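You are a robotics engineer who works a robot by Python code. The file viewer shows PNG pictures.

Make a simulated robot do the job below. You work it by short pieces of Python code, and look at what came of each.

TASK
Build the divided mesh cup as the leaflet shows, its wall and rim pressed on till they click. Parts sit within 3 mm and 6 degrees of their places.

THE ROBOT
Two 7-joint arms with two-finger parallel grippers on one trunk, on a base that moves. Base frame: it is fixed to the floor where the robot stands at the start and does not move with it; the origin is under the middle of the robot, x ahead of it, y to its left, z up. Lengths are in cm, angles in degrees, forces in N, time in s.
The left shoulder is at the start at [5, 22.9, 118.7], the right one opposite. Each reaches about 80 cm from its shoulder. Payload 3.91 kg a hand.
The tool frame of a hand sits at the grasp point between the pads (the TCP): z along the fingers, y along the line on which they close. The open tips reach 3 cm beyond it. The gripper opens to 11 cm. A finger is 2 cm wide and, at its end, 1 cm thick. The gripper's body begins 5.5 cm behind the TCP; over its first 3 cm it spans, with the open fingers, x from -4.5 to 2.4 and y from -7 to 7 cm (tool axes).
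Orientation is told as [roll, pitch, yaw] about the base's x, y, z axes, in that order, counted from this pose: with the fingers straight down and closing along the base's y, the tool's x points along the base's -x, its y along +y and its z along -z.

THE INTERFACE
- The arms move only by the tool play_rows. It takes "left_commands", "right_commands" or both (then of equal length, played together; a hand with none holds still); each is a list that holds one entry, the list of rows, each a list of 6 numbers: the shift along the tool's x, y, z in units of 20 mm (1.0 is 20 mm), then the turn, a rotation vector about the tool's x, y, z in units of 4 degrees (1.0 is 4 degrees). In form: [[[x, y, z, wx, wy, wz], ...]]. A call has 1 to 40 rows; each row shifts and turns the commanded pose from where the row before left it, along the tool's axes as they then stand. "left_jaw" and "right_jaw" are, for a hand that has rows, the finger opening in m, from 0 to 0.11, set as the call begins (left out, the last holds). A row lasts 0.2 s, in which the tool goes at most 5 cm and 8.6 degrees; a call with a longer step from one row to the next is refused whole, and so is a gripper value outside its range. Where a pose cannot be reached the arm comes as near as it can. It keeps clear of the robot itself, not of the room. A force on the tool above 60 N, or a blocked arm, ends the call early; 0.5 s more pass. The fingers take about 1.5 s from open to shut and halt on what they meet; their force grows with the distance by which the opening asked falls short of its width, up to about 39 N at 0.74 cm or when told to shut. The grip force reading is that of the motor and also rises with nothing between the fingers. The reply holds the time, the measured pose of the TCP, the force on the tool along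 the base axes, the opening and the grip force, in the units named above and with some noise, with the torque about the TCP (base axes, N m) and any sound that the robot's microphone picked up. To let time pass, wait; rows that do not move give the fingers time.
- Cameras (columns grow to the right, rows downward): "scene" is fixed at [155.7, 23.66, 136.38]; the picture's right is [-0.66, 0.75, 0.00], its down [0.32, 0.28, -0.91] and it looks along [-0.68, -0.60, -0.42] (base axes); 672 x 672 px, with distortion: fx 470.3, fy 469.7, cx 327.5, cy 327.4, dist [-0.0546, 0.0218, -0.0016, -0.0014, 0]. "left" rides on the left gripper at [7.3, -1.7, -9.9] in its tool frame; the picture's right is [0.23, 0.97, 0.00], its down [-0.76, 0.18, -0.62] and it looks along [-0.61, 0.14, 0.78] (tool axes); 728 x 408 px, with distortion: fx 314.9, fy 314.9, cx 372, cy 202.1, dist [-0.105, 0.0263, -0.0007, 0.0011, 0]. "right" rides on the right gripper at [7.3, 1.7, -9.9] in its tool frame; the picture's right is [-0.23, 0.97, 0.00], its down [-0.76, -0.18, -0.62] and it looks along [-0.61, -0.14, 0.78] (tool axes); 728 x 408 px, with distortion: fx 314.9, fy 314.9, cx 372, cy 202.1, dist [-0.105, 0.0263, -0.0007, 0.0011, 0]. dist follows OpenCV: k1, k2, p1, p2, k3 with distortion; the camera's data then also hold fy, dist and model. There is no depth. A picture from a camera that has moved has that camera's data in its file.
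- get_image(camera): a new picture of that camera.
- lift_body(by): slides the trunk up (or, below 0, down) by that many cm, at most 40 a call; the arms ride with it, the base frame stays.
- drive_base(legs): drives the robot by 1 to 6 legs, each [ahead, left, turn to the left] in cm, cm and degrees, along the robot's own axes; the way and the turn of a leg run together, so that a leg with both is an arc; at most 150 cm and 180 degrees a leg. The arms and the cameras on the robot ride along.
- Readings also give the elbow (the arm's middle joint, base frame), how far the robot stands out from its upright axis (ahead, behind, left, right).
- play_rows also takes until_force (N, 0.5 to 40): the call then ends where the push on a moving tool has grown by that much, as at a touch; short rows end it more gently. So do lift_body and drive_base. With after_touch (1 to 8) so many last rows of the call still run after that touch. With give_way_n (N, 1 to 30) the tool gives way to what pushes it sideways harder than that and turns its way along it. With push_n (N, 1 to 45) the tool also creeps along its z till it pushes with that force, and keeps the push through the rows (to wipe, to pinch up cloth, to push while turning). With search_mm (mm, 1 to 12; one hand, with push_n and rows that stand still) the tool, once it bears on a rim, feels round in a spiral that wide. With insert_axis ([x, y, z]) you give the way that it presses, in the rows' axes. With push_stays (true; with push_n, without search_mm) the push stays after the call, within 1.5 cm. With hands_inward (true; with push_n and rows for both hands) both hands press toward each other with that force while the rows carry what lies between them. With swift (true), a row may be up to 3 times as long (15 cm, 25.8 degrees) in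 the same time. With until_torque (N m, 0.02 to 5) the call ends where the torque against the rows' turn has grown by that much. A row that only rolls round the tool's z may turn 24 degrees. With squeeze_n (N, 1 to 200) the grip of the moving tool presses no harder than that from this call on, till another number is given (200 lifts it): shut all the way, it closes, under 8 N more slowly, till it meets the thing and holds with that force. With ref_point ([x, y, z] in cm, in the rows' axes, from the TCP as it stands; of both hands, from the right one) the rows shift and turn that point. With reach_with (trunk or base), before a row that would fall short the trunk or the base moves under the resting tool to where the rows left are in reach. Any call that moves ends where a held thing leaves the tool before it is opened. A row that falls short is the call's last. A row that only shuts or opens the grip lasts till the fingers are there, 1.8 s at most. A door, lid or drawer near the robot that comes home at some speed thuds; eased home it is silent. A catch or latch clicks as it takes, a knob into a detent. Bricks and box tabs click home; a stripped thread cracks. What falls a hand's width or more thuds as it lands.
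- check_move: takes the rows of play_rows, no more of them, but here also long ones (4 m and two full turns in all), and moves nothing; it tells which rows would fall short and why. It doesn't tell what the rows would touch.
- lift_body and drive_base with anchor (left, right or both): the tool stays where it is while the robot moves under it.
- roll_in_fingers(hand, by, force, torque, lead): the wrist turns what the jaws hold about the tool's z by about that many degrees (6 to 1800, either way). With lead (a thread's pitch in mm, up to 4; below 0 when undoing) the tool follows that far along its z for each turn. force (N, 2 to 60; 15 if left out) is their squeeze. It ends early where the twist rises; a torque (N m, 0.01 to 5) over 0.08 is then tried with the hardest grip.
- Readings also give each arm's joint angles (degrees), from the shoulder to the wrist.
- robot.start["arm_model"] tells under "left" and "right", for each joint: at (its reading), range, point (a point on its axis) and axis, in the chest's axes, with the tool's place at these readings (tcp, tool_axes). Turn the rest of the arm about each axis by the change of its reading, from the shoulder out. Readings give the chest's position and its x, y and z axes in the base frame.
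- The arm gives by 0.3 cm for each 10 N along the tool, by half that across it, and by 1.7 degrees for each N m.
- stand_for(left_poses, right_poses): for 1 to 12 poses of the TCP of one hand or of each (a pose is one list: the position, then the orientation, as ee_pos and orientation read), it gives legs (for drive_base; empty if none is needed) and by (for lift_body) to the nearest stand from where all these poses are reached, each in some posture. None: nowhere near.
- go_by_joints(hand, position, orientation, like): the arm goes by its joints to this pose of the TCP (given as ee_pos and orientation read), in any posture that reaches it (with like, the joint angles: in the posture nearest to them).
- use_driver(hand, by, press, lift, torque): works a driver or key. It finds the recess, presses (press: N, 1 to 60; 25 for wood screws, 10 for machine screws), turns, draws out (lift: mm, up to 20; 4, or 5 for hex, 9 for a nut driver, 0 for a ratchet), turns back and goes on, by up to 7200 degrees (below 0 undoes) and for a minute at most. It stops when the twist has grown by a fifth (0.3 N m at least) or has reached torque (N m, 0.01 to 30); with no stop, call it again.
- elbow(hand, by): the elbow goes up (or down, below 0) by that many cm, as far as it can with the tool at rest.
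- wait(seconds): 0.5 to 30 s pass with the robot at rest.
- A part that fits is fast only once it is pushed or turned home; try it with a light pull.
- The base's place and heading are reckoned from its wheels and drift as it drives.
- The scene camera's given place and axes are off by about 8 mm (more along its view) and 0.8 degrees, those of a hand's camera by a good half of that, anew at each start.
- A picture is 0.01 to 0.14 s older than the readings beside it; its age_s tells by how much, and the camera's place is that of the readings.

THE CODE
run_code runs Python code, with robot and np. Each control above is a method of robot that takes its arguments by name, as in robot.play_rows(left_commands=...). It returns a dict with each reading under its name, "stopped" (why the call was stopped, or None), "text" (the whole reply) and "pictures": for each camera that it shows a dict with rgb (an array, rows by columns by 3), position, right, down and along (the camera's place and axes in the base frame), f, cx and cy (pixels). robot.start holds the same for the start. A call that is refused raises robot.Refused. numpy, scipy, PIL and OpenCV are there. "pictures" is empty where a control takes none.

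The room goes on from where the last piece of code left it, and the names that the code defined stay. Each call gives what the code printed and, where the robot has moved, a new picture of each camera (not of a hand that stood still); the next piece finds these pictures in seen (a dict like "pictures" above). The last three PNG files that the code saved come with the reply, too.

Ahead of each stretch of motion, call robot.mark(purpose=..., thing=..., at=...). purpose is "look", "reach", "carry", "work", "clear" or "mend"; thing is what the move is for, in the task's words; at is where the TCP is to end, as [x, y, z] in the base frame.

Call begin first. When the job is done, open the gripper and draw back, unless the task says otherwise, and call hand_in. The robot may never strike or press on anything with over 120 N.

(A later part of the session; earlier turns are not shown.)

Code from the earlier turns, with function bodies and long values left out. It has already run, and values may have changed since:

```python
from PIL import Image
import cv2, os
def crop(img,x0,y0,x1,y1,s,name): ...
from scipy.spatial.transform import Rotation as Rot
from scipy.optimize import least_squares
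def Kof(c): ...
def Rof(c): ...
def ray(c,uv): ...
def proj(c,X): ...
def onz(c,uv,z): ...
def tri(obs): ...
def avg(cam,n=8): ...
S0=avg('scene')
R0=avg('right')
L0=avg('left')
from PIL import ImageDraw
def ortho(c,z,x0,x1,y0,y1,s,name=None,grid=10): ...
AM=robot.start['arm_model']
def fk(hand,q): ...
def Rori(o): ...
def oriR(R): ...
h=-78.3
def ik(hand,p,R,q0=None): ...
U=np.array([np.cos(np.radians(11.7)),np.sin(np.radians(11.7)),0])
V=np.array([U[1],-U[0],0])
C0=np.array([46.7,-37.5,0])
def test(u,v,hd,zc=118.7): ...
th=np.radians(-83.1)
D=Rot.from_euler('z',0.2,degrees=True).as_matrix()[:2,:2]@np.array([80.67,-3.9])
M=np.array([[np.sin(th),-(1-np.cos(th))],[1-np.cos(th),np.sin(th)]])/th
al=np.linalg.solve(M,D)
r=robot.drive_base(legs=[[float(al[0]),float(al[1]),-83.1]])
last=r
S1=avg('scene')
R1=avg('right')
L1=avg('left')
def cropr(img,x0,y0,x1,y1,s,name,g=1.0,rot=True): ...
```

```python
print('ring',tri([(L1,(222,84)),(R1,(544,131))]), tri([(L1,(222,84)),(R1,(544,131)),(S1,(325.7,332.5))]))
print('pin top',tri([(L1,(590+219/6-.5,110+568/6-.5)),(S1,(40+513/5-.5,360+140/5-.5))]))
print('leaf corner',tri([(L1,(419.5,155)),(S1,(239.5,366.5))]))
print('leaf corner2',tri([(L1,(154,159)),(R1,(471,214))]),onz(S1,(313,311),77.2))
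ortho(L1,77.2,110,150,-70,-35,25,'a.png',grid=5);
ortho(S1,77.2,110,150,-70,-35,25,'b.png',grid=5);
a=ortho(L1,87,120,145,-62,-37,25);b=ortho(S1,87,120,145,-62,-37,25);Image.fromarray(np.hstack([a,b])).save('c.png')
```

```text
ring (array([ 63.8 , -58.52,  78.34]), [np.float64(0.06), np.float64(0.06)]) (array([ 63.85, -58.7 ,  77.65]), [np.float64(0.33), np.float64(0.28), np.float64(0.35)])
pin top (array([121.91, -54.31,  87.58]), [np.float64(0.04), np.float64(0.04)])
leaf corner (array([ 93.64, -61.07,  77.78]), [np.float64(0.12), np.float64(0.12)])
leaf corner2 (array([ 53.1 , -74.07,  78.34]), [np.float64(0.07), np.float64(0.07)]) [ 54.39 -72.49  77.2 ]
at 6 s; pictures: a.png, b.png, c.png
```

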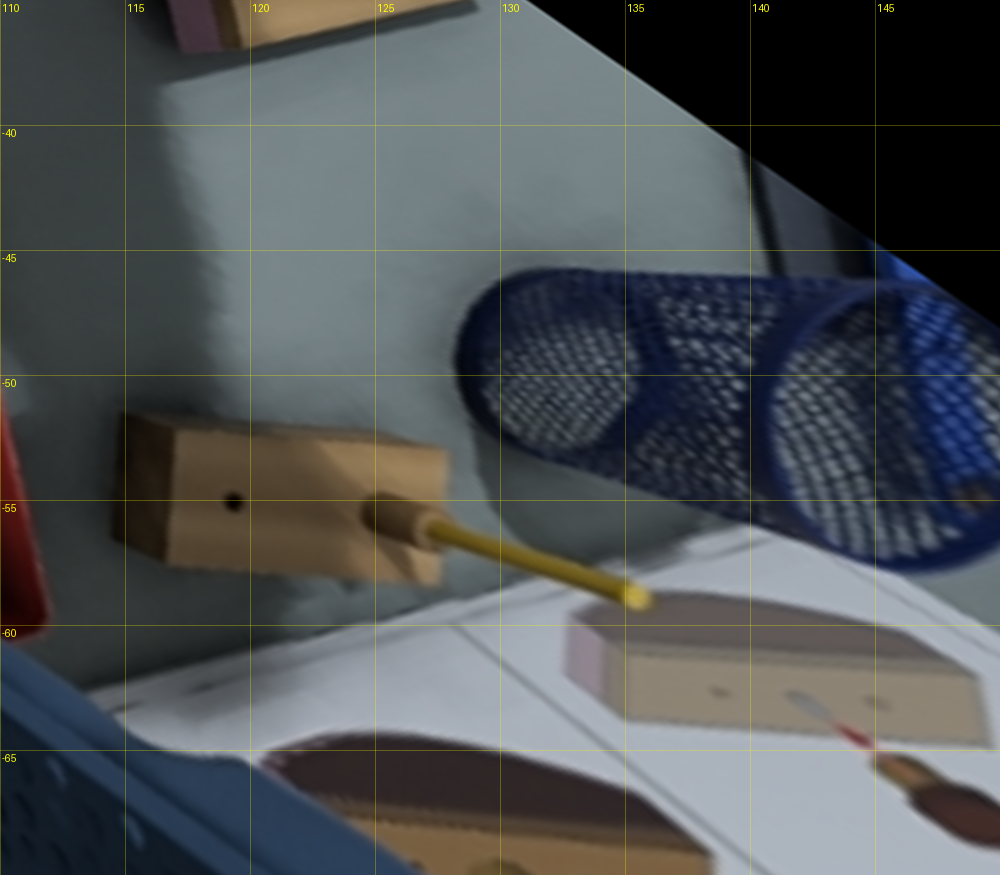

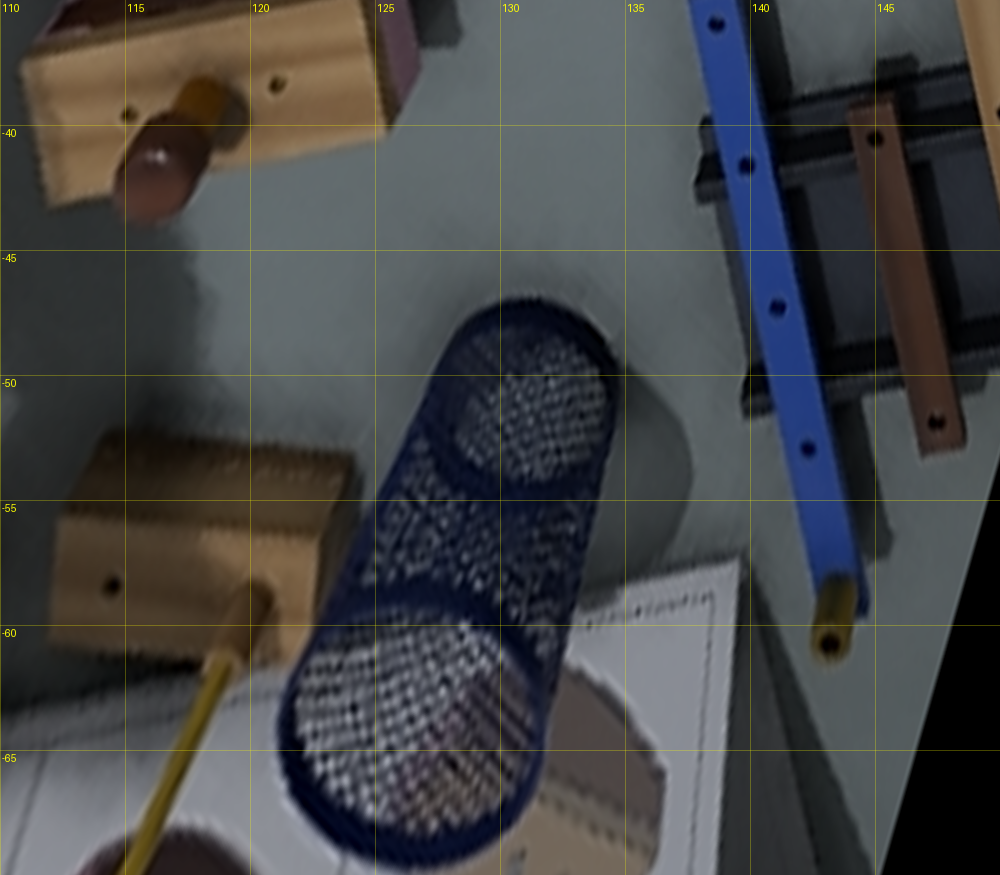

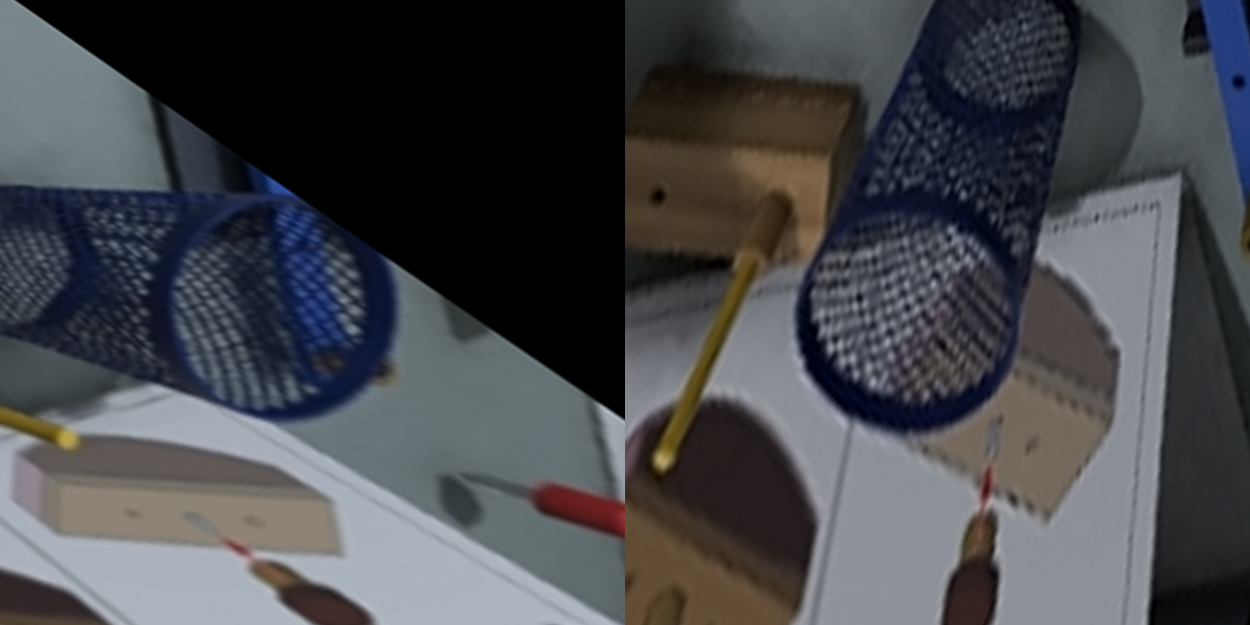

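```python
from scipy.interpolate import BSpline
def pose(r,hand): return np.array(r[hand+'_ee_pos'],float),Rori(r[hand+'_orientation'])
def curve(pts,n=400):
    pts=np.array(pts,float);k=min(2,len(pts)-1)
    t=np.r_[np.zeros(k),np.linspace(0,1,len(pts)-k+1),np.ones(k)]
    c=BSpline(t,pts,k)(np.linspace(0,1,n));s=np.r_[0,np.cumsum(np.linalg.norm(np.diff(c,axis=0),axis=1))]
    return c,s
def prof(n):
    t=(np.arange(n)+.5)/n;w=np.minimum(1,np.minimum(t,1-t)/0.25);w=np.sin(w*np.pi/2);return np.r_[0,np.cumsum(w)/w.sum()]
def mkrows(p0,R0,pts,R1=None,step=4.0,astep=7.0,n=None,rwin=(0,1),nmin=3):
    c,s=curve([p0]+list(pts));L=s[-1]
    rv=np.zeros(3) if R1 is None else Rot.from_matrix(R0.T@R1).as_rotvec()
    ang=np.degrees(np.linalg.norm(rv))
    def fr(n):
        f=prof(n);g=np.interp(np.clip((np.linspace(0,1,n+1)-rwin[0])/(rwin[1]-rwin[0]),0,1),np.linspace(0,1,101),prof(100));return f,g
    if n is None:
        n=nmin
        while True:
            f,g=fr(n)
            if np.diff(f).max()*L<=step and np.diff(g).max()*ang<=astep: break
            n+=1
    f,g=fr(n)
    Pp=np.stack([np.interp(f*L,s,c[:,i]) for i in range(3)],1) if L>1e-9 else np.tile(p0,(n+1,1))
    rows=[]
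    for i in range(n):
        Ri=R0@Rot.from_rotvec(rv*g[i]).as_matrix()
        rows.append([float(x) for x in np.r_[Ri.T@(Pp[i+1]-Pp[i])/2,np.degrees(rv*(g[i+1]-g[i]))/4]])
    return rows
def show(r,hands=('left','right')):
    skip=('stands out','chest axes','trunk travel','robot x')+tuple(o+'_' for o in ('left','right') if o not in hands)
    print('\n'.join(l for l in r['text'].split('\n') if not l.startswith(skip)));print('stopped:',r['stopped'])
def move(hand,pts,ori=None,jaw=None,step=4.0,astep=7.0,n=None,rwin=(0,1),extra=0,check=True,**kw):
    global last
    p0,R0=pose(last,hand)
    rows=mkrows(p0,R0,pts,None if ori is None else Rori(ori),step,astep,n,rwin)+[[0.]*6]*extra
    a={hand+'_commands':[rows]}
    if jaw is not None: a[hand+'_jaw']=jaw
    last=robot.play_rows(**a,**kw);show(last,(hand,));return last
def chk(hand,pts,ori=None,**kw):
    p0,R0=pose(last,hand);rows=mkrows(p0,R0,pts,None if ori is None else Rori(ori),**kw)
    r=robot.check_move(**{hand+'_commands':[rows]});print(len(rows),r['text']);return r
r=chk('left',[[118,-48.5,107],[131.3,-49.0,94]],[0,0,-85.5])
print(r.keys()); print(robot.get_image(camera='left')['text'])
```

```text
17 every row is in reach
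dict_keys(['stopped', 'text', 'every row is in reach', 'pictures'])
taken
at 6 s; pictures: scene
```

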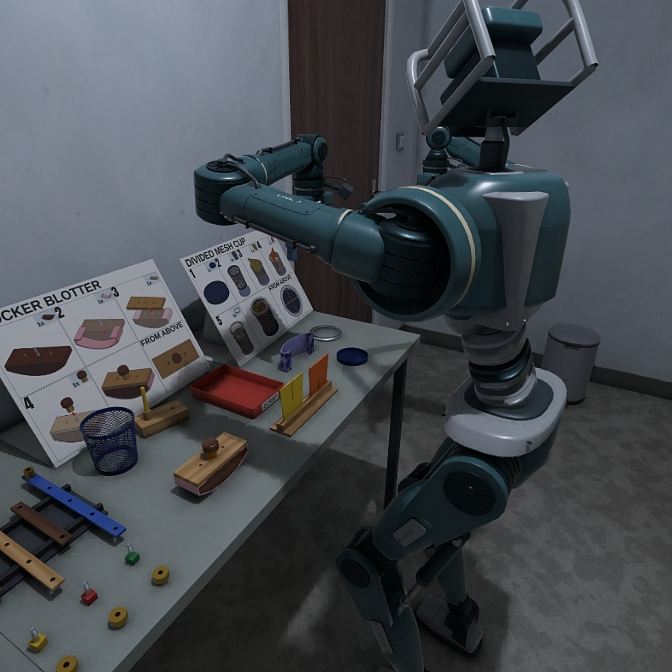

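```python
robot.mark(purpose='reach',thing='mesh wall',at=[131.3,-49.2,94])
move('left',[[120,-48.5,107],[131.3,-49.2,94]],[0,0,-85.5])
L2=avg('left');S2=avg('scene')
cropr(L2['rgb'],150,0,560,260,3,'a.png',0.7,False)
```

```text
time: 9.4
left_ee_pos: [131.15, -49.38, 94.04]
left_orientation: [0.0, 0.0, -85.6]
left_force: [-0.3, -0.9, -0.1]
left_wrist_torque: [0.01, 0.02, -0.03]
left_finger_gap: 11.0
left_gripper_force: 0.1
left_joint angles: [82.9, 68.0, -90.7, 78.2, 88.9, -82.3, 10.2]
left_elbow: [132.16, -19.44, 117.13]
left joints allow a turn about the tool's z of: [180.0, -160.0]
chest position: [80.0, -5.39, 118.57]
stopped: None
at 9 s; pictures: scene, left, a.png
```

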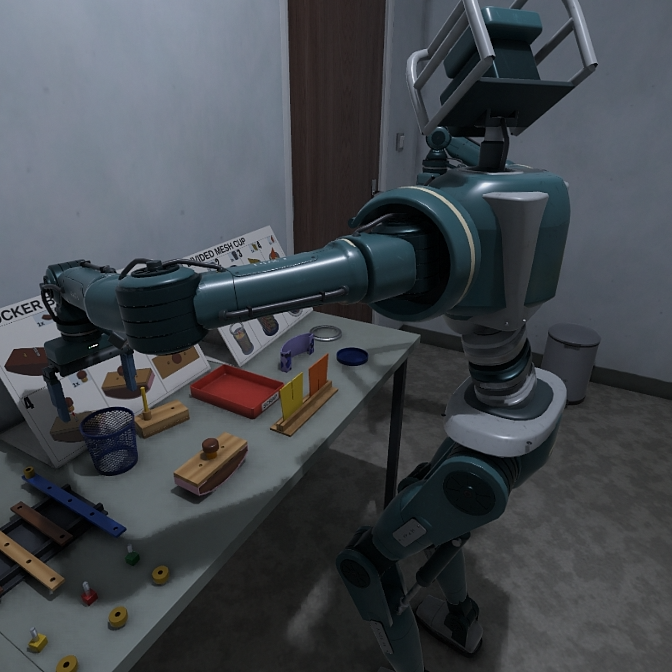

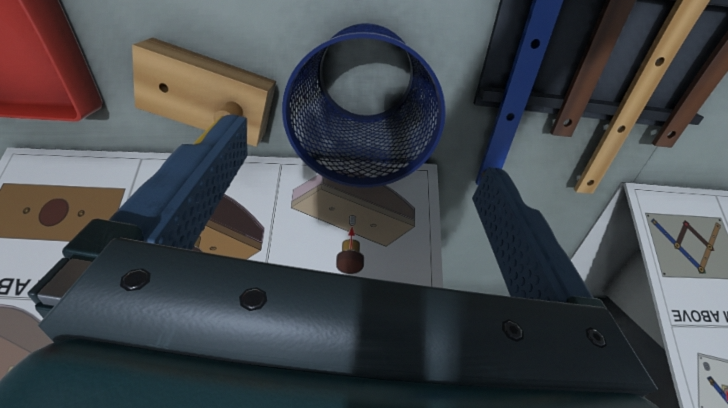

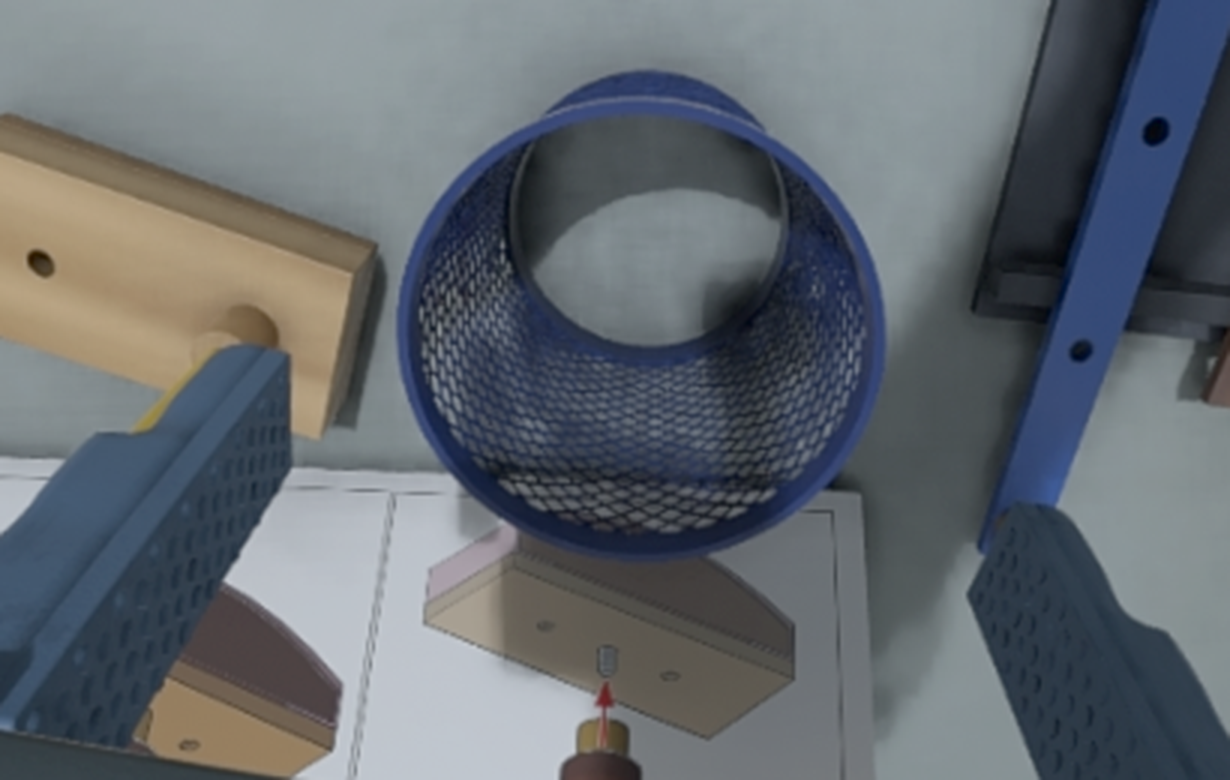

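```python
def nominal(hand):
    c=robot.start['pictures'][hand];s=-1 if hand=='left' else 1
    r_=np.array([-s*0.2268,0.9739,0]);a=np.array([-0.606,-s*0.1411,0.7828]);a/=np.linalg.norm(a);r_-=a*(r_@a);r_/=np.linalg.norm(r_)
    return dict(c,position=np.array([7.3,s*1.7,-9.9]),right=r_,down=np.cross(a,r_),along=a)
def view(img,x0,y0,x1,y1,s,name,pts=(),lines=(),g=0.7,tick=10):
    a=(255*(img[y0:y1,x0:x1]/255.)**g).astype('u1')
    I=Image.fromarray(a).resize((int((x1-x0)*s),int((y1-y0)*s)),Image.BICUBIC);d=ImageDraw.Draw(I,'RGBA')
    T=lambda p:((p[0]-x0+.5)*s,(p[1]-y0+.5)*s)
    for p in pts: q=T(p);d.ellipse([q[0]-1.5,q[1]-1.5,q[0]+1.5,q[1]+1.5],fill=(255,0,0))
    cols=[(0,255,0,200),(255,0,255,200),(0,255,255,200),(255,255,0,200)]
    for i,l in enumerate(lines): d.line([T(p) for p in l],fill=cols[i%4])
    if tick:
        for x in range(-(-x0//tick)*tick,x1,tick): q=T((x,y0));d.line([(q[0],0),(q[0],6)],fill=(255,255,0));d.text((q[0]+2,4),str(x),fill=(255,255,0))
        for y in range(-(-y0//tick)*tick,y1,tick): q=T((x0,y));d.line([(0,q[1]),(6,q[1])],fill=(255,255,0));d.text((7,q[1]-5),str(y),fill=(255,255,0))
    if name: I.save(name)
    return I
NL=nominal('left');NR=nominal('right')
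fl=lambda c,g:[proj(c,[[1,s*g/2,-4],[1,s*g/2,0],[1,s*g/2,3],[-1,s*g/2,3],[-1,s*g/2,0],[-1,s*g/2,-4]]) for s in (-1,1)]
view(L2['rgb'],120,100,280,260,6,'a.png',lines=fl(NL,11),g=0.5)
view(L2['rgb'],450,150,610,310,6,'b.png',lines=fl(NL,11),g=0.5)
ps=[robot.get_image(camera='left')['pictures']['left'] for i in range(6)]
np.set_printoptions(precision=3,suppress=True)
for c in ps: print(c['position'],c['right'],c['along'])
```

```text
[128.92 -42.31 103.78] [ 0.953  0.303 -0.001] [ 0.187 -0.594 -0.783]
[128.92 -42.31 103.78] [ 0.953  0.303 -0.001] [ 0.187 -0.594 -0.783]
[128.92 -42.31 103.78] [ 0.953  0.303 -0.001] [ 0.187 -0.594 -0.783]
[128.92 -42.31 103.78] [ 0.953  0.303 -0.001] [ 0.187 -0.594 -0.783]
[128.92 -42.31 103.78] [ 0.953  0.303 -0.001] [ 0.187 -0.594 -0.783]
[128.92 -42.31 103.78] [ 0.953  0.303 -0.001] [ 0.187 -0.594 -0.783]
at 9 s; pictures: a.png, b.png
```

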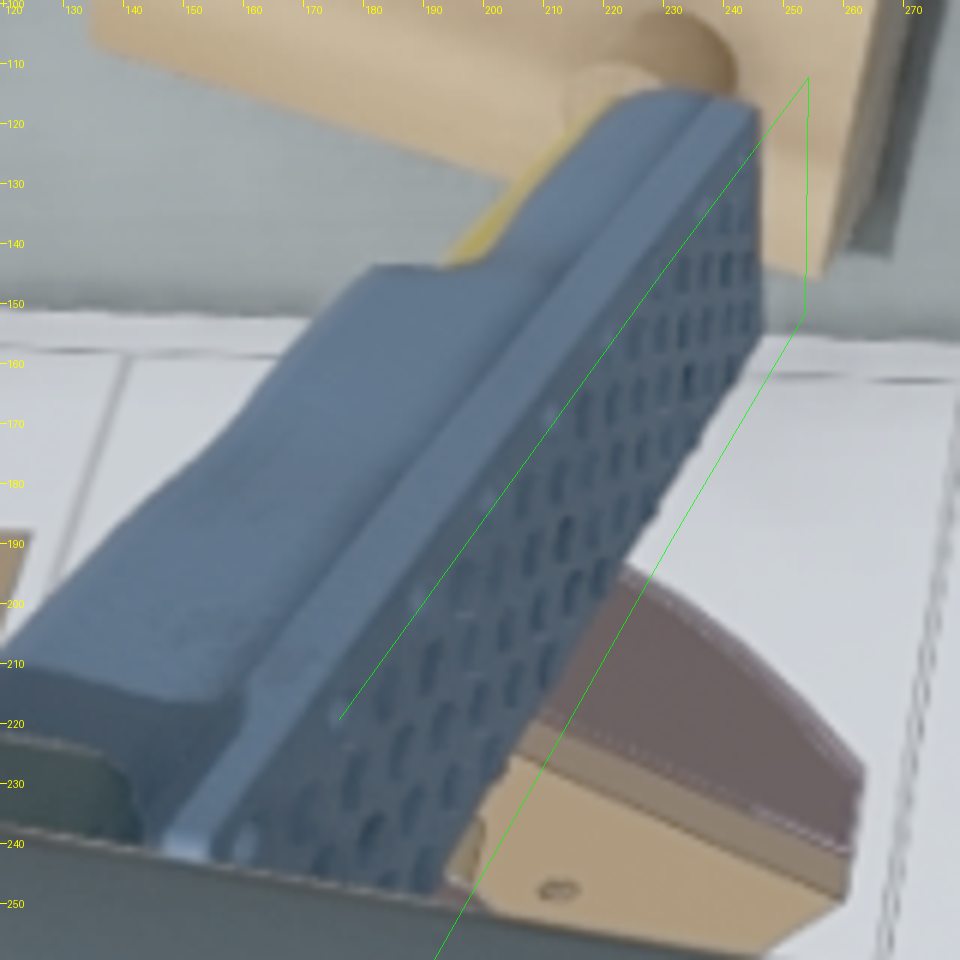

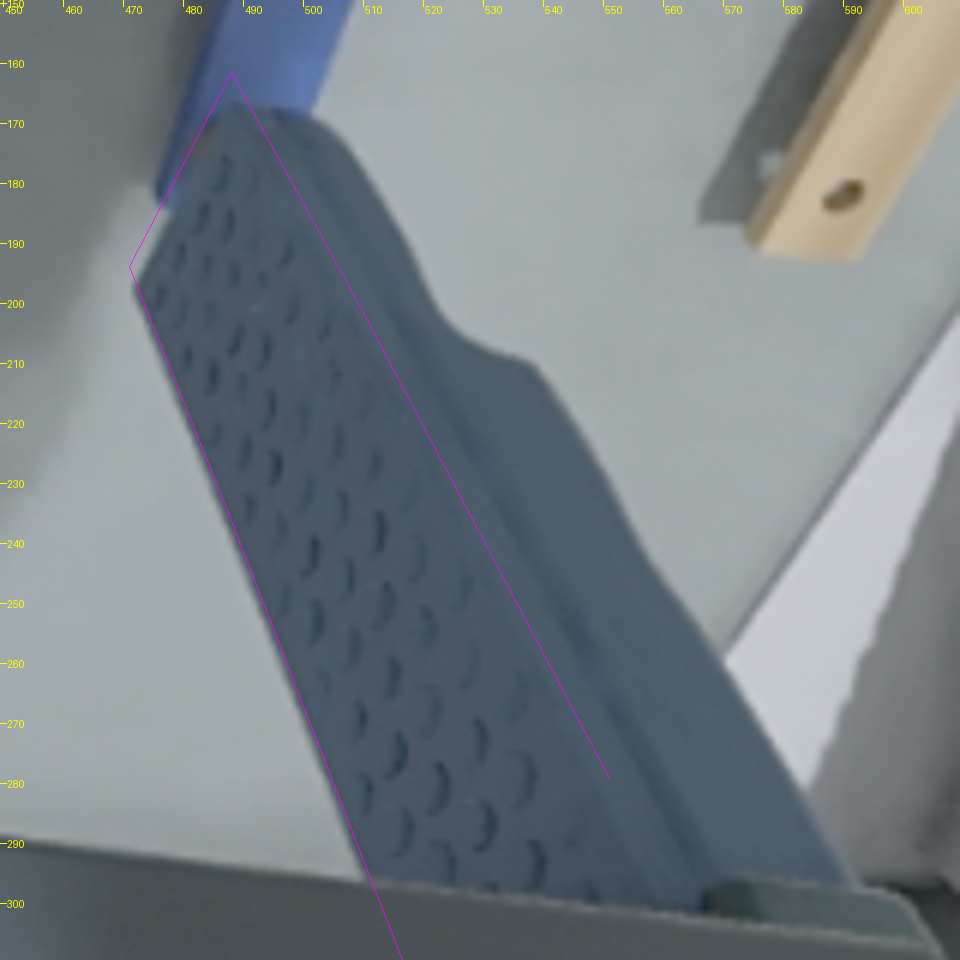

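```python
view(R1['rgb'],140,160,300,320,6,'a.png',lines=fl(NR,11),g=0.5)
view(R0['rgb'],470,110,630,270,6,'b.png',lines=fl(NR,11),g=0.5)
ims=[view(c['rgb'],x-20,y-20,x+20,y+20,7,None,g=0.5) for c,l in ((L2,[(135,279),(253,299),(513,330),(596,337)]),(R1,[(171,341),(246,334),(473,306),(577,289)])) for x,y in l]
Image.fromarray(np.vstack([np.hstack(ims[:4]),np.hstack(ims[4:])])).save('c.png')
```

```text
at 9 s; pictures: a.png, b.png, c.png
```

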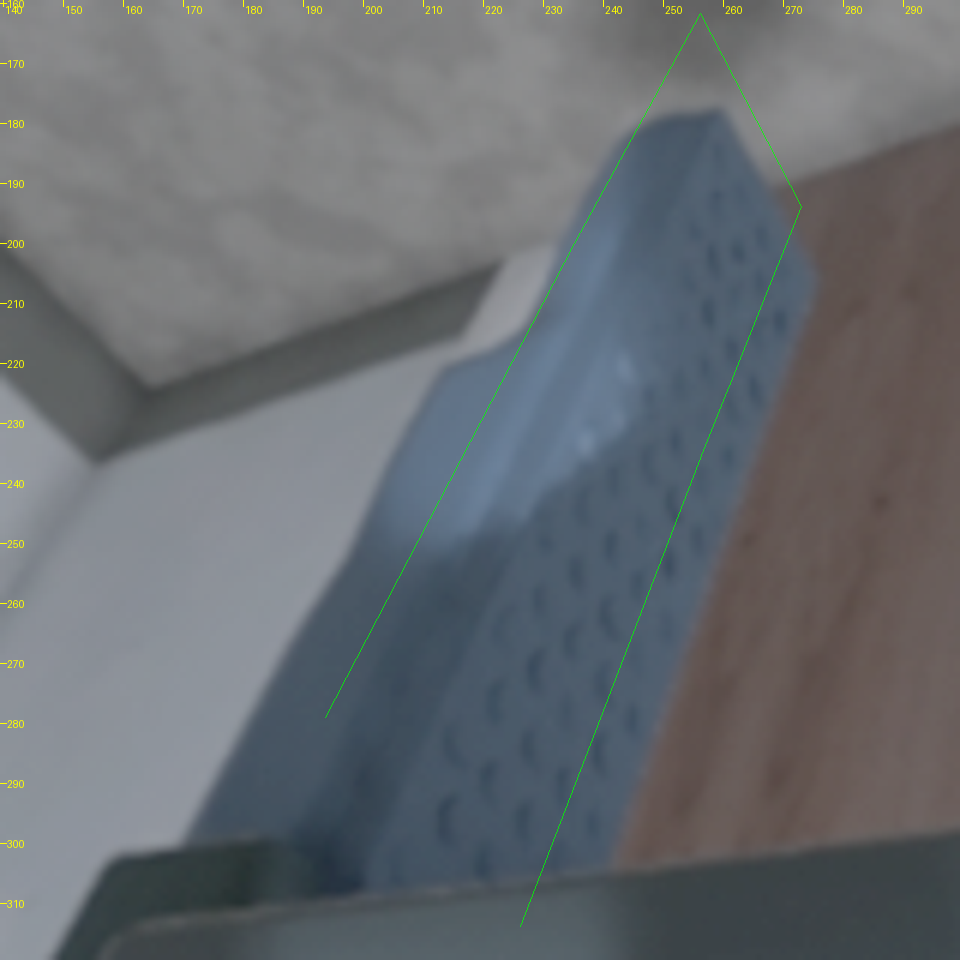

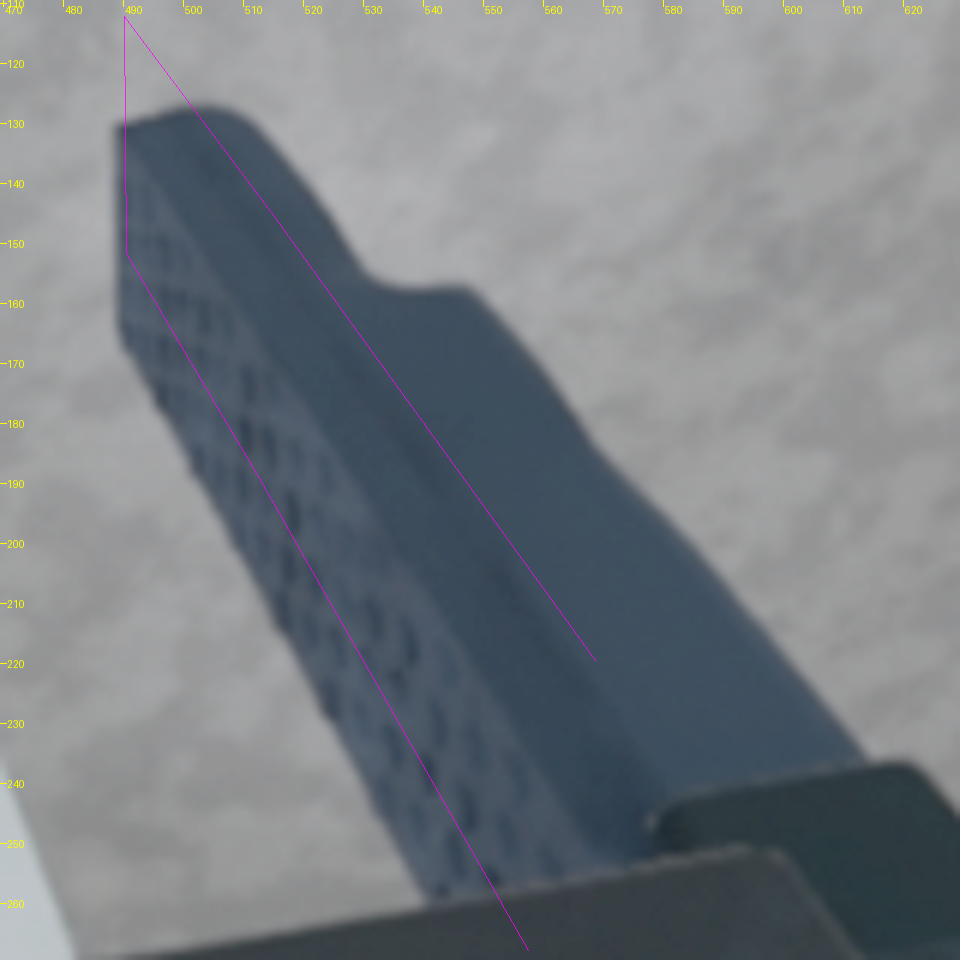

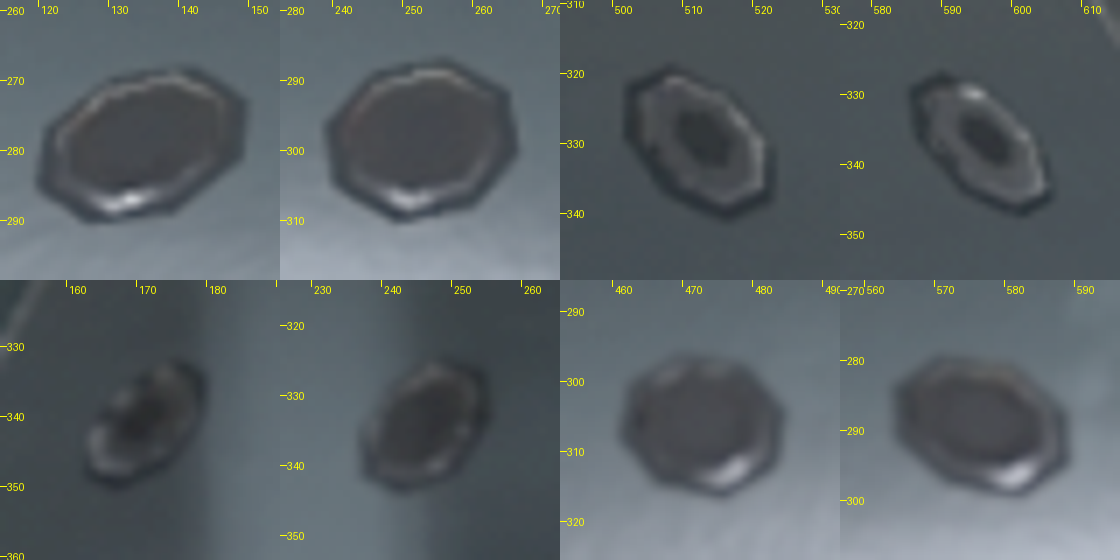

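```python
def montage(items,name,hw=14,s=8,cols=5,g=0.7):
    ims=[]
    for it in items:
        c,(x,y)=it[0],it[1];xi=int(np.clip(round(x),hw,c['rgb'].shape[1]-hw));yi=int(np.clip(round(y),hw,c['rgb'].shape[0]-hw))
        I=view(c['rgb'],xi-hw,yi-hw,xi+hw,yi+hw,s,None,pts=[(x,y)],g=g,tick=5)
        if len(it)>2: ImageDraw.Draw(I).text((60,2*hw*s-12),it[2],fill=(0,255,0))
        ims.append(np.array(I))
    while len(ims)%cols: ims.append(ims[0]*0)
    Image.fromarray(np.vstack([np.hstack(ims[i:i+cols]) for i in range(0,len(ims),cols)])).save(name)
V_=dict(S=S1,L0=L0,R0=R0,L1=L1,R1=R1,L2=L2)
OBS={'hole':dict(L1=(573,166),L2=(163.2,87),S=(172,407.5)),
'rkR':dict(L1=(438,189),L2=(7,149),S=(211,368)),
'rkL':dict(L1=(658,199),L2=(436.7,163.7),S=(55.5,468)),
'knob':dict(L1=(640,249),L2=(350,261),S=(66.5,402)),
'cupL':dict(L1=(419.5,155),S=(239.5,366.5)),
'cupR':dict(L1=(154,159),R1=(471,214),S=(313,310)),
'pin':dict(L1=(626,204.2),S=(142.1,387.5)),
'corner':dict(R0=(424.3,122),S=(420.5,335),R1=(415,3)),
'arrow5':dict(L1=(381,200),R1=(706,175),S=(239,333)),
'cross':dict(L1=(344,245),R1=(695.5,226.5),S=(238.5,302.5)),
'blot':dict(L1=(700,40),S=(222,446.5)),
}
items=[(V_[k],uv,n+' '+k) for n,o in OBS.items() for k,uv in o.items()]
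montage(items[:15],'a.png');montage(items[15:],'b.png')
```

```text
at 9 s; pictures: a.png, b.png
```

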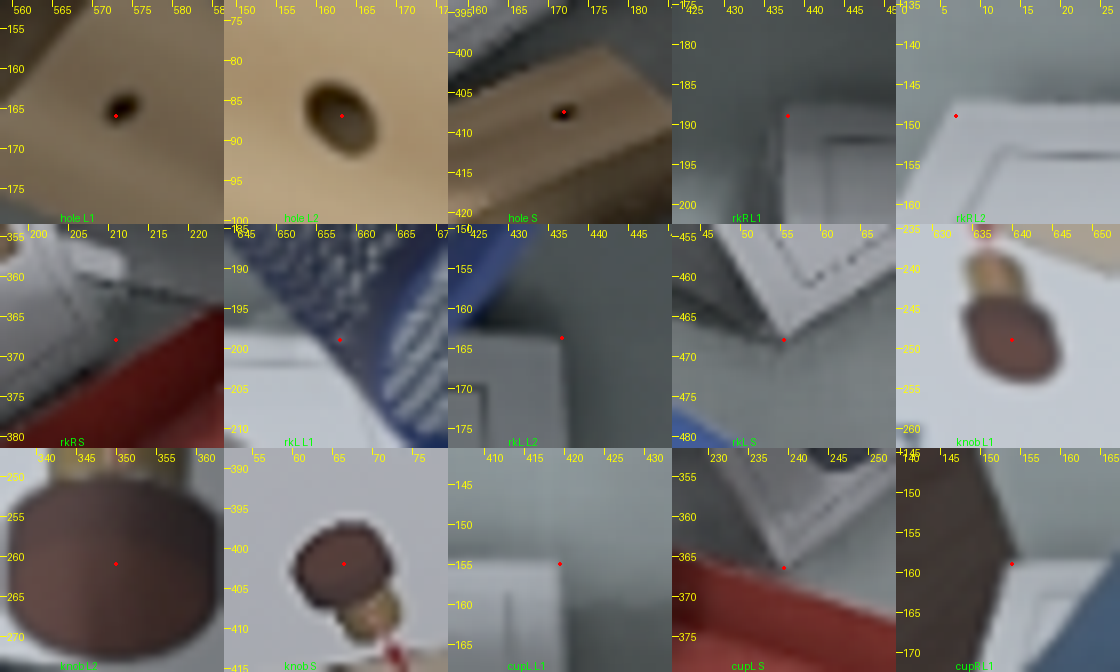

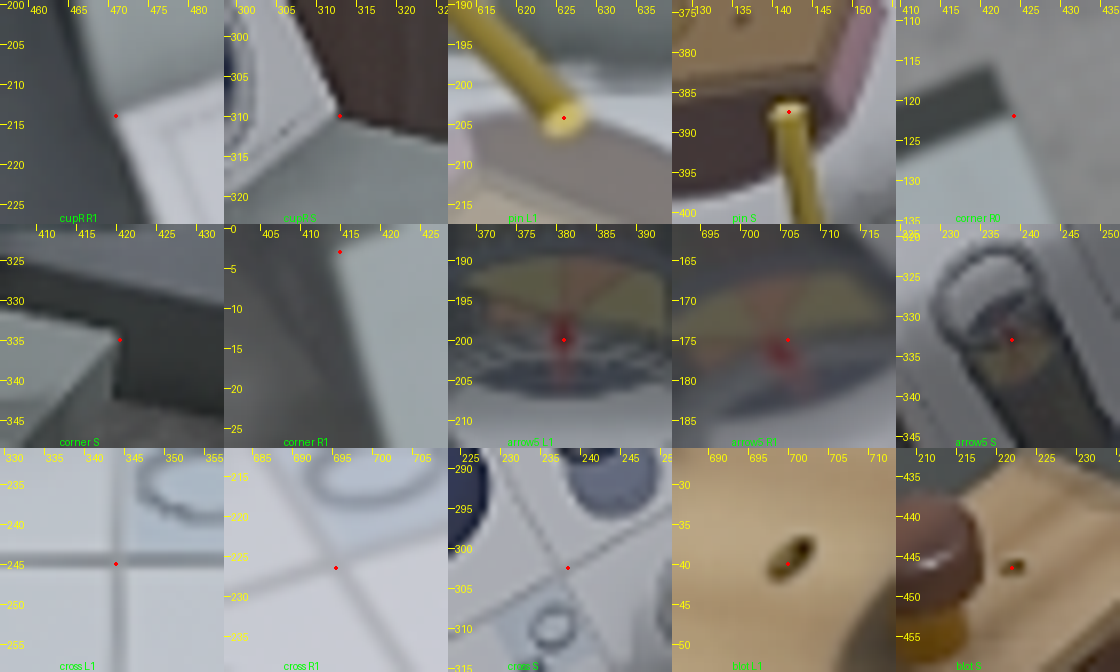

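```python
OBS={'hole':dict(L1=(573.7,165.1),L2=(163.0,87.3),S=(172,407.5)),
'rkR':dict(L1=(437.5,187.5),L2=(6.8,147.2),S=(209.6,367)),
'rkRi':dict(L1=(442.7,192),L2=(12.6,153.3)),
'rkL':dict(L2=(436.5,163.6),S=(55.5,467.7)),
'rkLi':dict(L2=(427,169.7),S=(58.3,461.2)),
'knob':dict(L1=(640,249),L2=(350,261),S=(66.3,402.1)),
'cupL':dict(L1=(419.5,154.5),S=(239.8,366.2)),
'cupR':dict(L1=(153.8,158.7),R1=(470.9,213.8),S=(313,310)),
'pin':dict(L1=(626,204.3),S=(142.0,387.5)),
'corner':dict(R0=(423.8,122),S=(420.3,334.8),R1=(414.5,3.2)),
'arrow5':dict(L1=(381,199.7),R1=(705.2,176.7),S=(238.6,332.6)),
'cross':dict(L1=(344.3,244.6),R1=(695.0,225.2),S=(238.2,302.7)),
'blot':dict(L1=(700.4,39.3),S=(222,446.5)),
}
# gripper features: (hand, kind, side, which, uv, gap)
GF=[('L','tip',-1,1,(246.2,117.7),11),('L','tip',-1,-1,(246.8,155.5),11),('L','tip',1,1,(488.3,166.5),11),('L','tip',1,-1,(471.7,197.5),11),
('L','edge',-1,-1,(193,245.5),11),('L','edge',-1,1,(154,243),11),('L','edge',1,-1,(510.3,296),11),
('R','tip',-1,1,(259.8,177.3),11),('R','tip',-1,-1,(276,206),11),('R','tip',1,1,(488.5,130.2),11),('R','tip',1,-1,(489,165.5),11),
('R','edge',-1,-1,(241,304.5),11),('R','edge',1,-1,(540.5,260),11),('R','edge',1,1,(569.5,255),11),
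('L','scr',-1,0,(134.7,279.2),0),('L','scr',-1,1,(252.8,298.6),0),('L','scr',1,1,(512.4,329.9),0),('L','scr',1,0,(595.7,337.1),0),
('R','scr',-1,0,(171,341.2),0),('R','scr',-1,1,(246.1,334.2),0),('R','scr',1,1,(472.8,306.2),0),('R','scr',1,0,(576.6,289.1),0)]
def adj(c,e):
    R=Rof(c);u,_,vt=np.linalg.svd(R);R=u@vt
    R2=Rot.from_rotvec(np.radians(e[3:6])).as_matrix().T@R
    return dict(c,position=np.array(c['position'])+R.T@e[:3],right=R2[0],down=R2[1],along=R2[2])
def proj(c,X):
    Xc=(np.atleast_2d(np.array(X,float))-c['position'])@Rof(c).T
    x=Xc[:,0]/Xc[:,2];y=Xc[:,1]/Xc[:,2];r2=x*x+y*y;k1,k2,p1,p2,k3=c['dist'];f=1+k1*r2+k2*r2*r2
    return np.stack([c['f']*(x*f+2*p1*x*y+p2*(r2+2*x*x))+c['cx'],c['fy']*(y*f+p1*(r2+2*y*y)+2*p2*x*y)+c['cy']],1)
def rays(c,uv):
    p=cv2.undistortPointsIter(np.array(uv,float).reshape(-1,1,2),Kof(c),np.array(c['dist'],float),None,None,(3,50,1e-8))[:,0]
    return np.c_[p,np.ones(len(p))]@Rof(c)
def onzs(c,uv,z):
    d=rays(c,uv);o=np.array(c['position']);t=(z-o[2])/d[:,2];return o+d*t[:,None],t
def camof(k,p):
    c=V_[k]
    if k[0]=='S': return adj(c,p['S'])
    c=adj(c,p[k[0]]+p.get('n'+k,np.zeros(6)))
    if k[1:]=='0':
        Rz=Rot.from_euler('z',p['drift'][2],degrees=True).as_matrix();o=np.array([70,-45,0.])
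        c=dict(c,position=Rz@(c['position']-o)+o+np.r_[p['drift'][:2],0],right=Rz@c['right'],down=Rz@c['down'],along=Rz@c['along'])
    return c
CIRC={}  # name -> dict(init=[x,y,z,r], obs={view:uvs})
EXTRA=[]
PP={}
def bundle(verbose=True):
    global PP,SD
    pri={'L':(np.zeros(6),[.3]*3+[.3]*3),'R':(np.zeros(6),[.3]*3+[.3]*3),'S':(np.zeros(6),[1.5]*3+[1]*3),'drift':(np.zeros(3),[1.5,1.5,1.5]),
         'g':(np.array([.95,3,2.4,-6.3,3.5,2,0]),[.1,.05,.3,2,2,2,.03])}
    for k in V_:
        if k[0]!='S': pri['n'+k]=(np.zeros(6),[.05]*3+[.08]*3)
    for n,o in OBS.items(): pri['p'+n]=(tri([(V_[k],uv) for k,uv in o.items()])[0],[50]*3)
    for n,o in CIRC.items(): pri['c'+n]=(np.array(o['init'],float),[10,10,3,3])
    ks=list(pri);ix=np.cumsum([0]+[len(pri[k][0]) for k in ks]);x0=np.concatenate([pri[k][0] for k in ks]);sg=np.concatenate([pri[k][1] for k in ks])
    xs=np.concatenate([PP.get(k,pri[k][0]) for k in ks])
    un=lambda x:{k:x[ix[i]:ix[i+1]] for i,k in enumerate(ks)}
    def res(x,rep=False):
        p=un(x);out=[(x-x0)/sg];cs={k:camof(k,p) for k in V_};g=p['g'];T={'L':adj(NL,p['L']),'R':adj(NR,p['R'])};gf=[]
        for hd,kind,s,w,uv,gap in GF:
            if kind=='tip': e=proj(T[hd],[w*g[0],s*(gap/2+g[6]),g[1]])[0]-uv
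            elif kind=='scr': e=proj(T[hd],[g[2],s*g[4+w],g[3]])[0]-uv
            else:
                d=rays(T[hd],[uv])[0];o=T[hd]['position'];t=(w*g[0]-o[0])/d[0];z=o[2]+t*d[2]
                q=proj(T[hd],[[w*g[0],s*(gap/2+g[6]),z],[w*g[0],s*(gap/2+g[6]),z+.1]]);tt=q[1]-q[0];tt/=np.linalg.norm(tt);e=np.array([(q[0]-uv)@[-tt[1],tt[0]]])
            gf.append(e);out.append(e/.6)
        if rep: print('grip rms',np.sqrt(np.mean(np.concatenate(gf)**2)))
        for n,o in OBS.items():
            e=np.concatenate([proj(cs[k],p['p'+n])[0]-uv for k,uv in o.items()]);out.append(e/.4)
            if rep and (rep>1 or np.abs(e).max()>1): print(n,p['p'+n],e.round(1))
        for n,o in CIRC.items():
            cc=p['c'+n];rs=[]
            for k,uv in o['obs'].items():
                X,t=onzs(cs[k],uv,cc[2]);a=np.arctan2(X[:,1]-cc[1],X[:,0]-cc[0])
                Q=lambda a:proj(cs[k],np.c_[cc[0]+cc[3]*np.cos(a),cc[1]+cc[3]*np.sin(a),np.full(len(a),cc[2])])
                q=Q(a);tt=Q(a+.01)-q;tt/=np.linalg.norm(tt,axis=1)[:,None];dd=q-uv;e=dd[:,0]*tt[:,1]-dd[:,1]*tt[:,0]
                out.append(e/.4*min(1,np.sqrt(10/len(e))));rs.append((k,len(e),round(float(np.sqrt(np.mean(e**2))),2)))
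            if rep: print(n,cc,'+-',SD['c'+n],rs)
        for f in EXTRA: out.append(np.atleast_1d(f(p)))
        return np.concatenate(out)
    s=least_squares(res,xs,x_scale=np.minimum(sg,1),max_nfev=15);PP=un(s.x);SD=un(np.sqrt(np.diag(np.linalg.inv(s.jac.T@s.jac))))
    if verbose:
        res(s.x,int(verbose))
        for k in ('L','R','S','drift','g'): print(k,PP[k],'+-',SD[k])
        print('cost',s.cost)
bundle(2)
```

```text
grip rms 0.19744987952996548
hole [116.113 -53.915  80.311] [ 0.   0.  -0.  -0.  -0.   0.1]
rkR [ 98.706 -65.474  78.327] [ 0.1  0.5  0.  -0.   0.7  0.4]
rkRi [ 99.595 -65.619  78.844] [ 0.  -0.1 -0.   0.1]
rkL [139.444 -55.233  78.105] [-0.1 -0.1 -0.2 -0.1]
rkLi [138.604 -55.761  78.775] [-0.  -0.1 -0.2 -0.1]
knob [133.246 -61.552  86.359] [-0.1 -0.4  0.1  0.2  0.1 -0.1]
cupL [ 93.391 -60.49   78.451] [-0.  -0.1 -0.1 -0.1]
cupR [ 53.329 -73.662  78.059] [ 0.2 -0.  -0.1 -0.1 -0.  -0.4]
pin [121.451 -54.235  87.492] [-0.  -0.1 -0.1 -0.1]
corner [ 45.255 -38.14   77.876] [-0.  -0.  -0.2 -0.1 -0.  -0.1]
arrow5 [ 88.966 -65.948  84.52 ] [ 0.1 -0.1 -0.1  0.1 -0.  -0.2]
cross [ 85.065 -70.536  90.247] [-0.3 -0.2  0.2  0.3 -0.1  0.5]
blot [117.748 -34.002  82.156] [0.  0.1 0.2 0.1]
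L [ 0.176 -0.247  0.432  0.042 -0.121  0.242] +- [0.023 0.045 0.082 0.14  0.091 0.067]
R [-0.106 -0.681 -0.378 -0.117  0.184  0.262] +- [0.027 0.046 0.085 0.136 0.103 0.071]
S [ 1.174 -0.021 -0.009  0.374 -0.451 -0.85 ] +- [0.37  0.674 0.263 0.272 0.175 0.321]
drift [-0.608  0.067  0.044] +- [0.27  0.595 1.376]
g [ 0.941  2.983  2.276 -6.262  4.559  2.501  0.003] +- [0.01  0.049 0.047 0.072 0.041 0.023 0.028]
cost 17.37526488345699
at 9 s; pictures: none, as the robot has not moved
```

```python
from scipy.ndimage import map_coordinates, gaussian_filter1d
def circ(cc,a=None):
    a=np.linspace(0,2*np.pi,121) if a is None else a
    return np.c_[cc[0]+cc[3]*np.cos(a),cc[1]+cc[3]*np.sin(a),np.full(len(a),cc[2])]
def C(k): return camof(k,PP)
def edge1(ch,q,nrm,w=3,sign=1,thr=3):
    t=np.arange(-w-1,w+1.01,.1);tg=np.array([-nrm[1],nrm[0]])
    v=np.mean([map_coordinates(ch,[q[1]+t*nrm[1]+k*tg[1],q[0]+t*nrm[0]+k*tg[0]],order=1,mode='nearest') for k in (-1,0,1)],0)
    g=gaussian_filter1d(v,6,order=1)*10;g=np.abs(g) if sign==0 else g*sign
    i=10+np.argmax(g[10:-10])
    if i in(10,len(g)-11) or g[i]<thr: return None
    return q+t[i]*nrm
def cedges(c,cc,angs,ch,sign=1,w=3,thr=3):
    a=np.radians(angs);q=proj(c,circ(cc,a));tt=proj(c,circ(cc,a+.01))-q;tt/=np.linalg.norm(tt,axis=1)[:,None]
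    n=np.c_[tt[:,1],-tt[:,0]];qo=proj(c,circ(np.array(cc)+[0,0,0,.1],a));n*=np.sign(((qo-q)*n).sum(1))[:,None]
    H,W=ch.shape
    o=[edge1(ch,q[i],n[i],w,sign,thr) for i in range(len(a)) if w+1<q[i,0]<W-w-2 and w+1<q[i,1]<H-w-2]
    return np.array([x for x in o if x is not None])
def fitc(X):
    A=np.c_[2*X[:,0],2*X[:,1],np.ones(len(X))];s=np.linalg.lstsq(A,(X[:,:2]**2).sum(1),rcond=None)[0];r=np.sqrt(s[2]+s[0]**2+s[1]**2)
    return np.array([s[0],s[1],X[0,2],r]),np.hypot(X[:,0]-s[0],X[:,1]-s[1])-r
red=lambda c:c['rgb'][...,0].astype(float)
gray=lambda c:c['rgb'].astype(float)@[.3,.59,.11]
pt=(np.array([(398,320),(640,98),(885,340),(640,562),(470,165),(810,500)])+.0)/3+[149.5,-.5]
pb=(np.array([(520,205),(650,346),(782,215),(560,310),(740,310)])+.0)/3+[149.5,-.5]
for z in (86.5,87,87.5): print(fitc(onzs(C('L2'),pt,z)[0]))
wb=fitc(onzs(C('L2'),pb,77.95)[0])[0];print(wb)
wt=fitc(onzs(C('L2'),pt,87)[0])[0]
view(L2['rgb'],270,10,460,200,5,'a.png',lines=[proj(C('L2'),circ(x)) for x in (wt,wb)])
a=view(L1['rgb'],620,125,728,225,6,None,lines=[proj(C('L1'),circ(x)) for x in (wt,wb)]);b=view(S1['rgb'],65,390,155,490,6,None,lines=[proj(C('S'),circ(x)) for x in (wt,wb)])
Image.fromarray(np.hstack([a,b])).save('b.png')
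```

```text
(array([130.843, -49.572,  86.5  ,   4.616]), array([-0.018,  0.031, -0.022,  0.02 , -0.009, -0.002]))
(array([130.791, -49.357,  87.   ,   4.479]), array([-0.018,  0.03 , -0.021,  0.019, -0.008, -0.002]))
(array([130.739, -49.141,  87.5  ,   4.341]), array([-0.017,  0.029, -0.02 ,  0.019, -0.008, -0.002]))
[130.825 -49.395  77.95    3.435]
at 9 s; pictures: a.png, b.png
```

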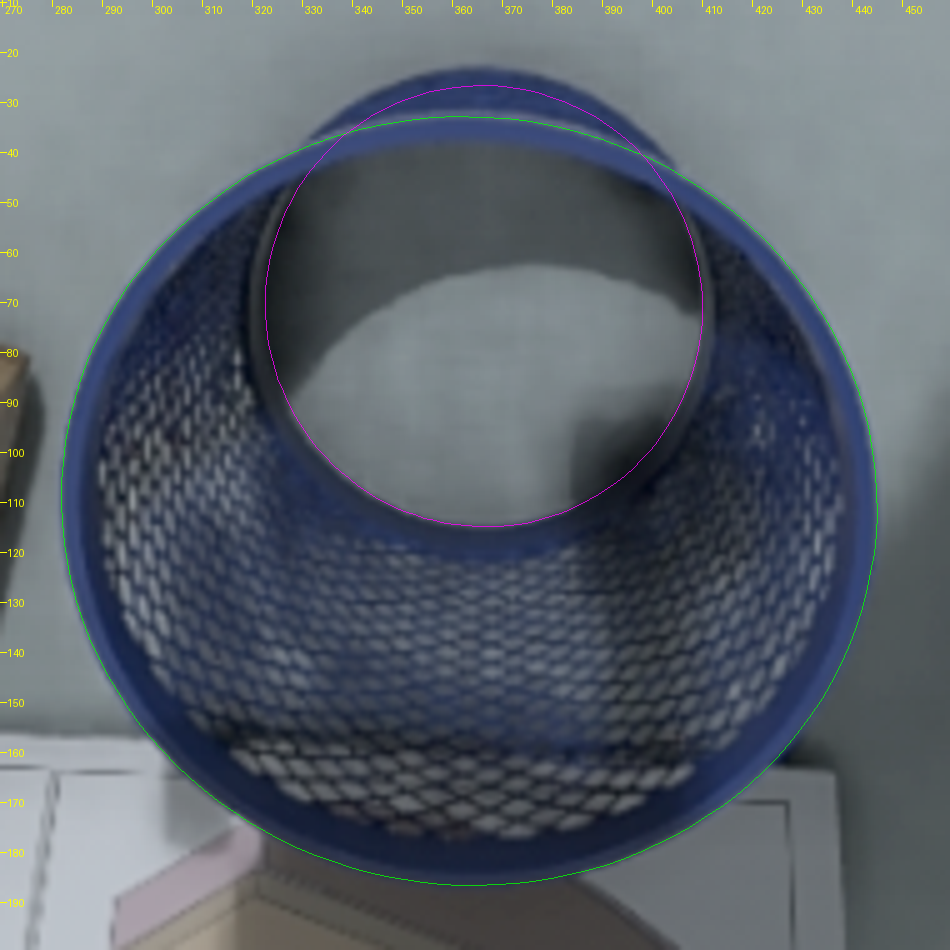

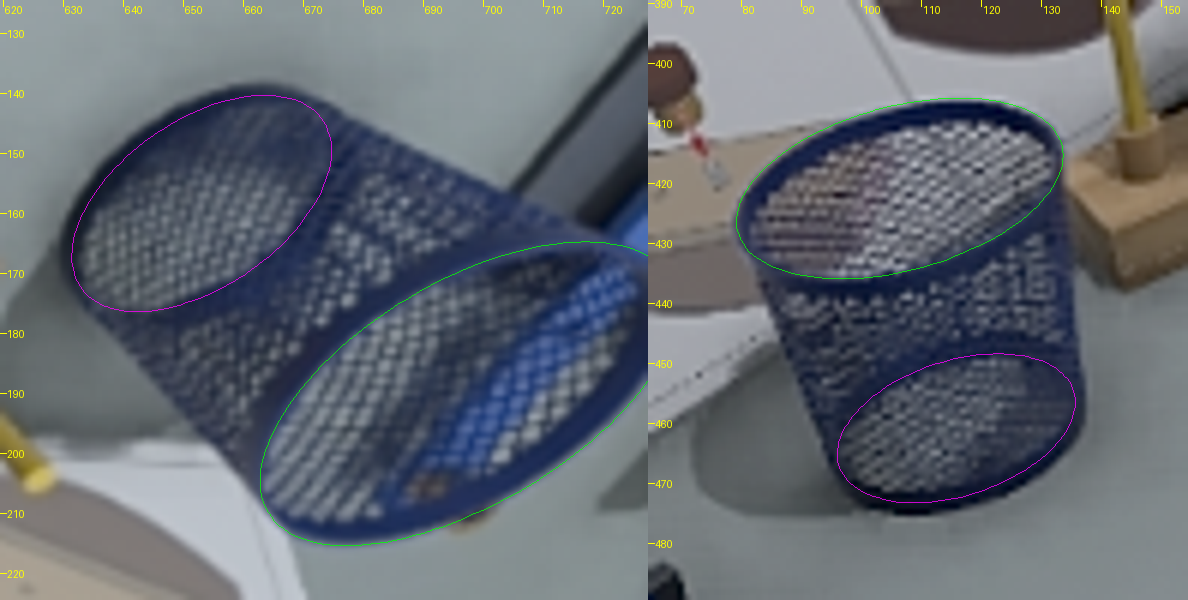

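```python
X,_=tri([(C('S'),(352,354.7)),(C('R1'),(611,22)),(C('L0'),(90,172.5)),(C('R0'),(413.3,243.5))]);print(X,_)
bt=np.r_[X,4.15];bb=np.r_[X[:2],77.95,4.15]
X,_=tri([(C('L1'),(221.5,83.5)),(C('R1'),(544,131)),(C('S'),(325.5,332)),(C('R0'),(331.3,233.5))]);print(X,_)
rt=np.r_[X,4.85];ri=np.r_[X,3.95]
def around(k,ccs,hw,s,pts=()):
    q=proj(C(k),ccs[0][:3])[0];H,W=V_[k]['rgb'].shape[:2];x=int(np.clip(q[0],hw,W-hw));y=int(np.clip(q[1],hw,H-hw))
    return np.array(view(V_[k]['rgb'],x-hw,y-hw,x+hw,y+hw,s,None,pts=pts,lines=[proj(C(k),circ(c)) for c in ccs],g=0.55))
Image.fromarray(np.vstack([np.hstack([around('S',[bt,bb],24,12),around('R1',[bt,bb],48,6)]),np.hstack([around('L0',[bt,bb],36,8),around('L1',[bt,bb],36,8)])])).save('a.png')
Image.fromarray(np.vstack([np.hstack([around('S',[rt,ri],24,12),around('R1',[rt,ri],36,8)]),np.hstack([around('R0',[rt,ri],36,8),around('L1',[rt,ri],48,6)])])).save('b.png')
```

```text
[ 69.975 -43.303  78.81 ] [np.float64(0.18), np.float64(0.37), np.float64(0.14), np.float64(0.2)]
[ 63.996 -58.258  78.405] [np.float64(0.14), np.float64(0.31), np.float64(0.21), np.float64(0.3)]
at 9 s; pictures: a.png, b.png
```

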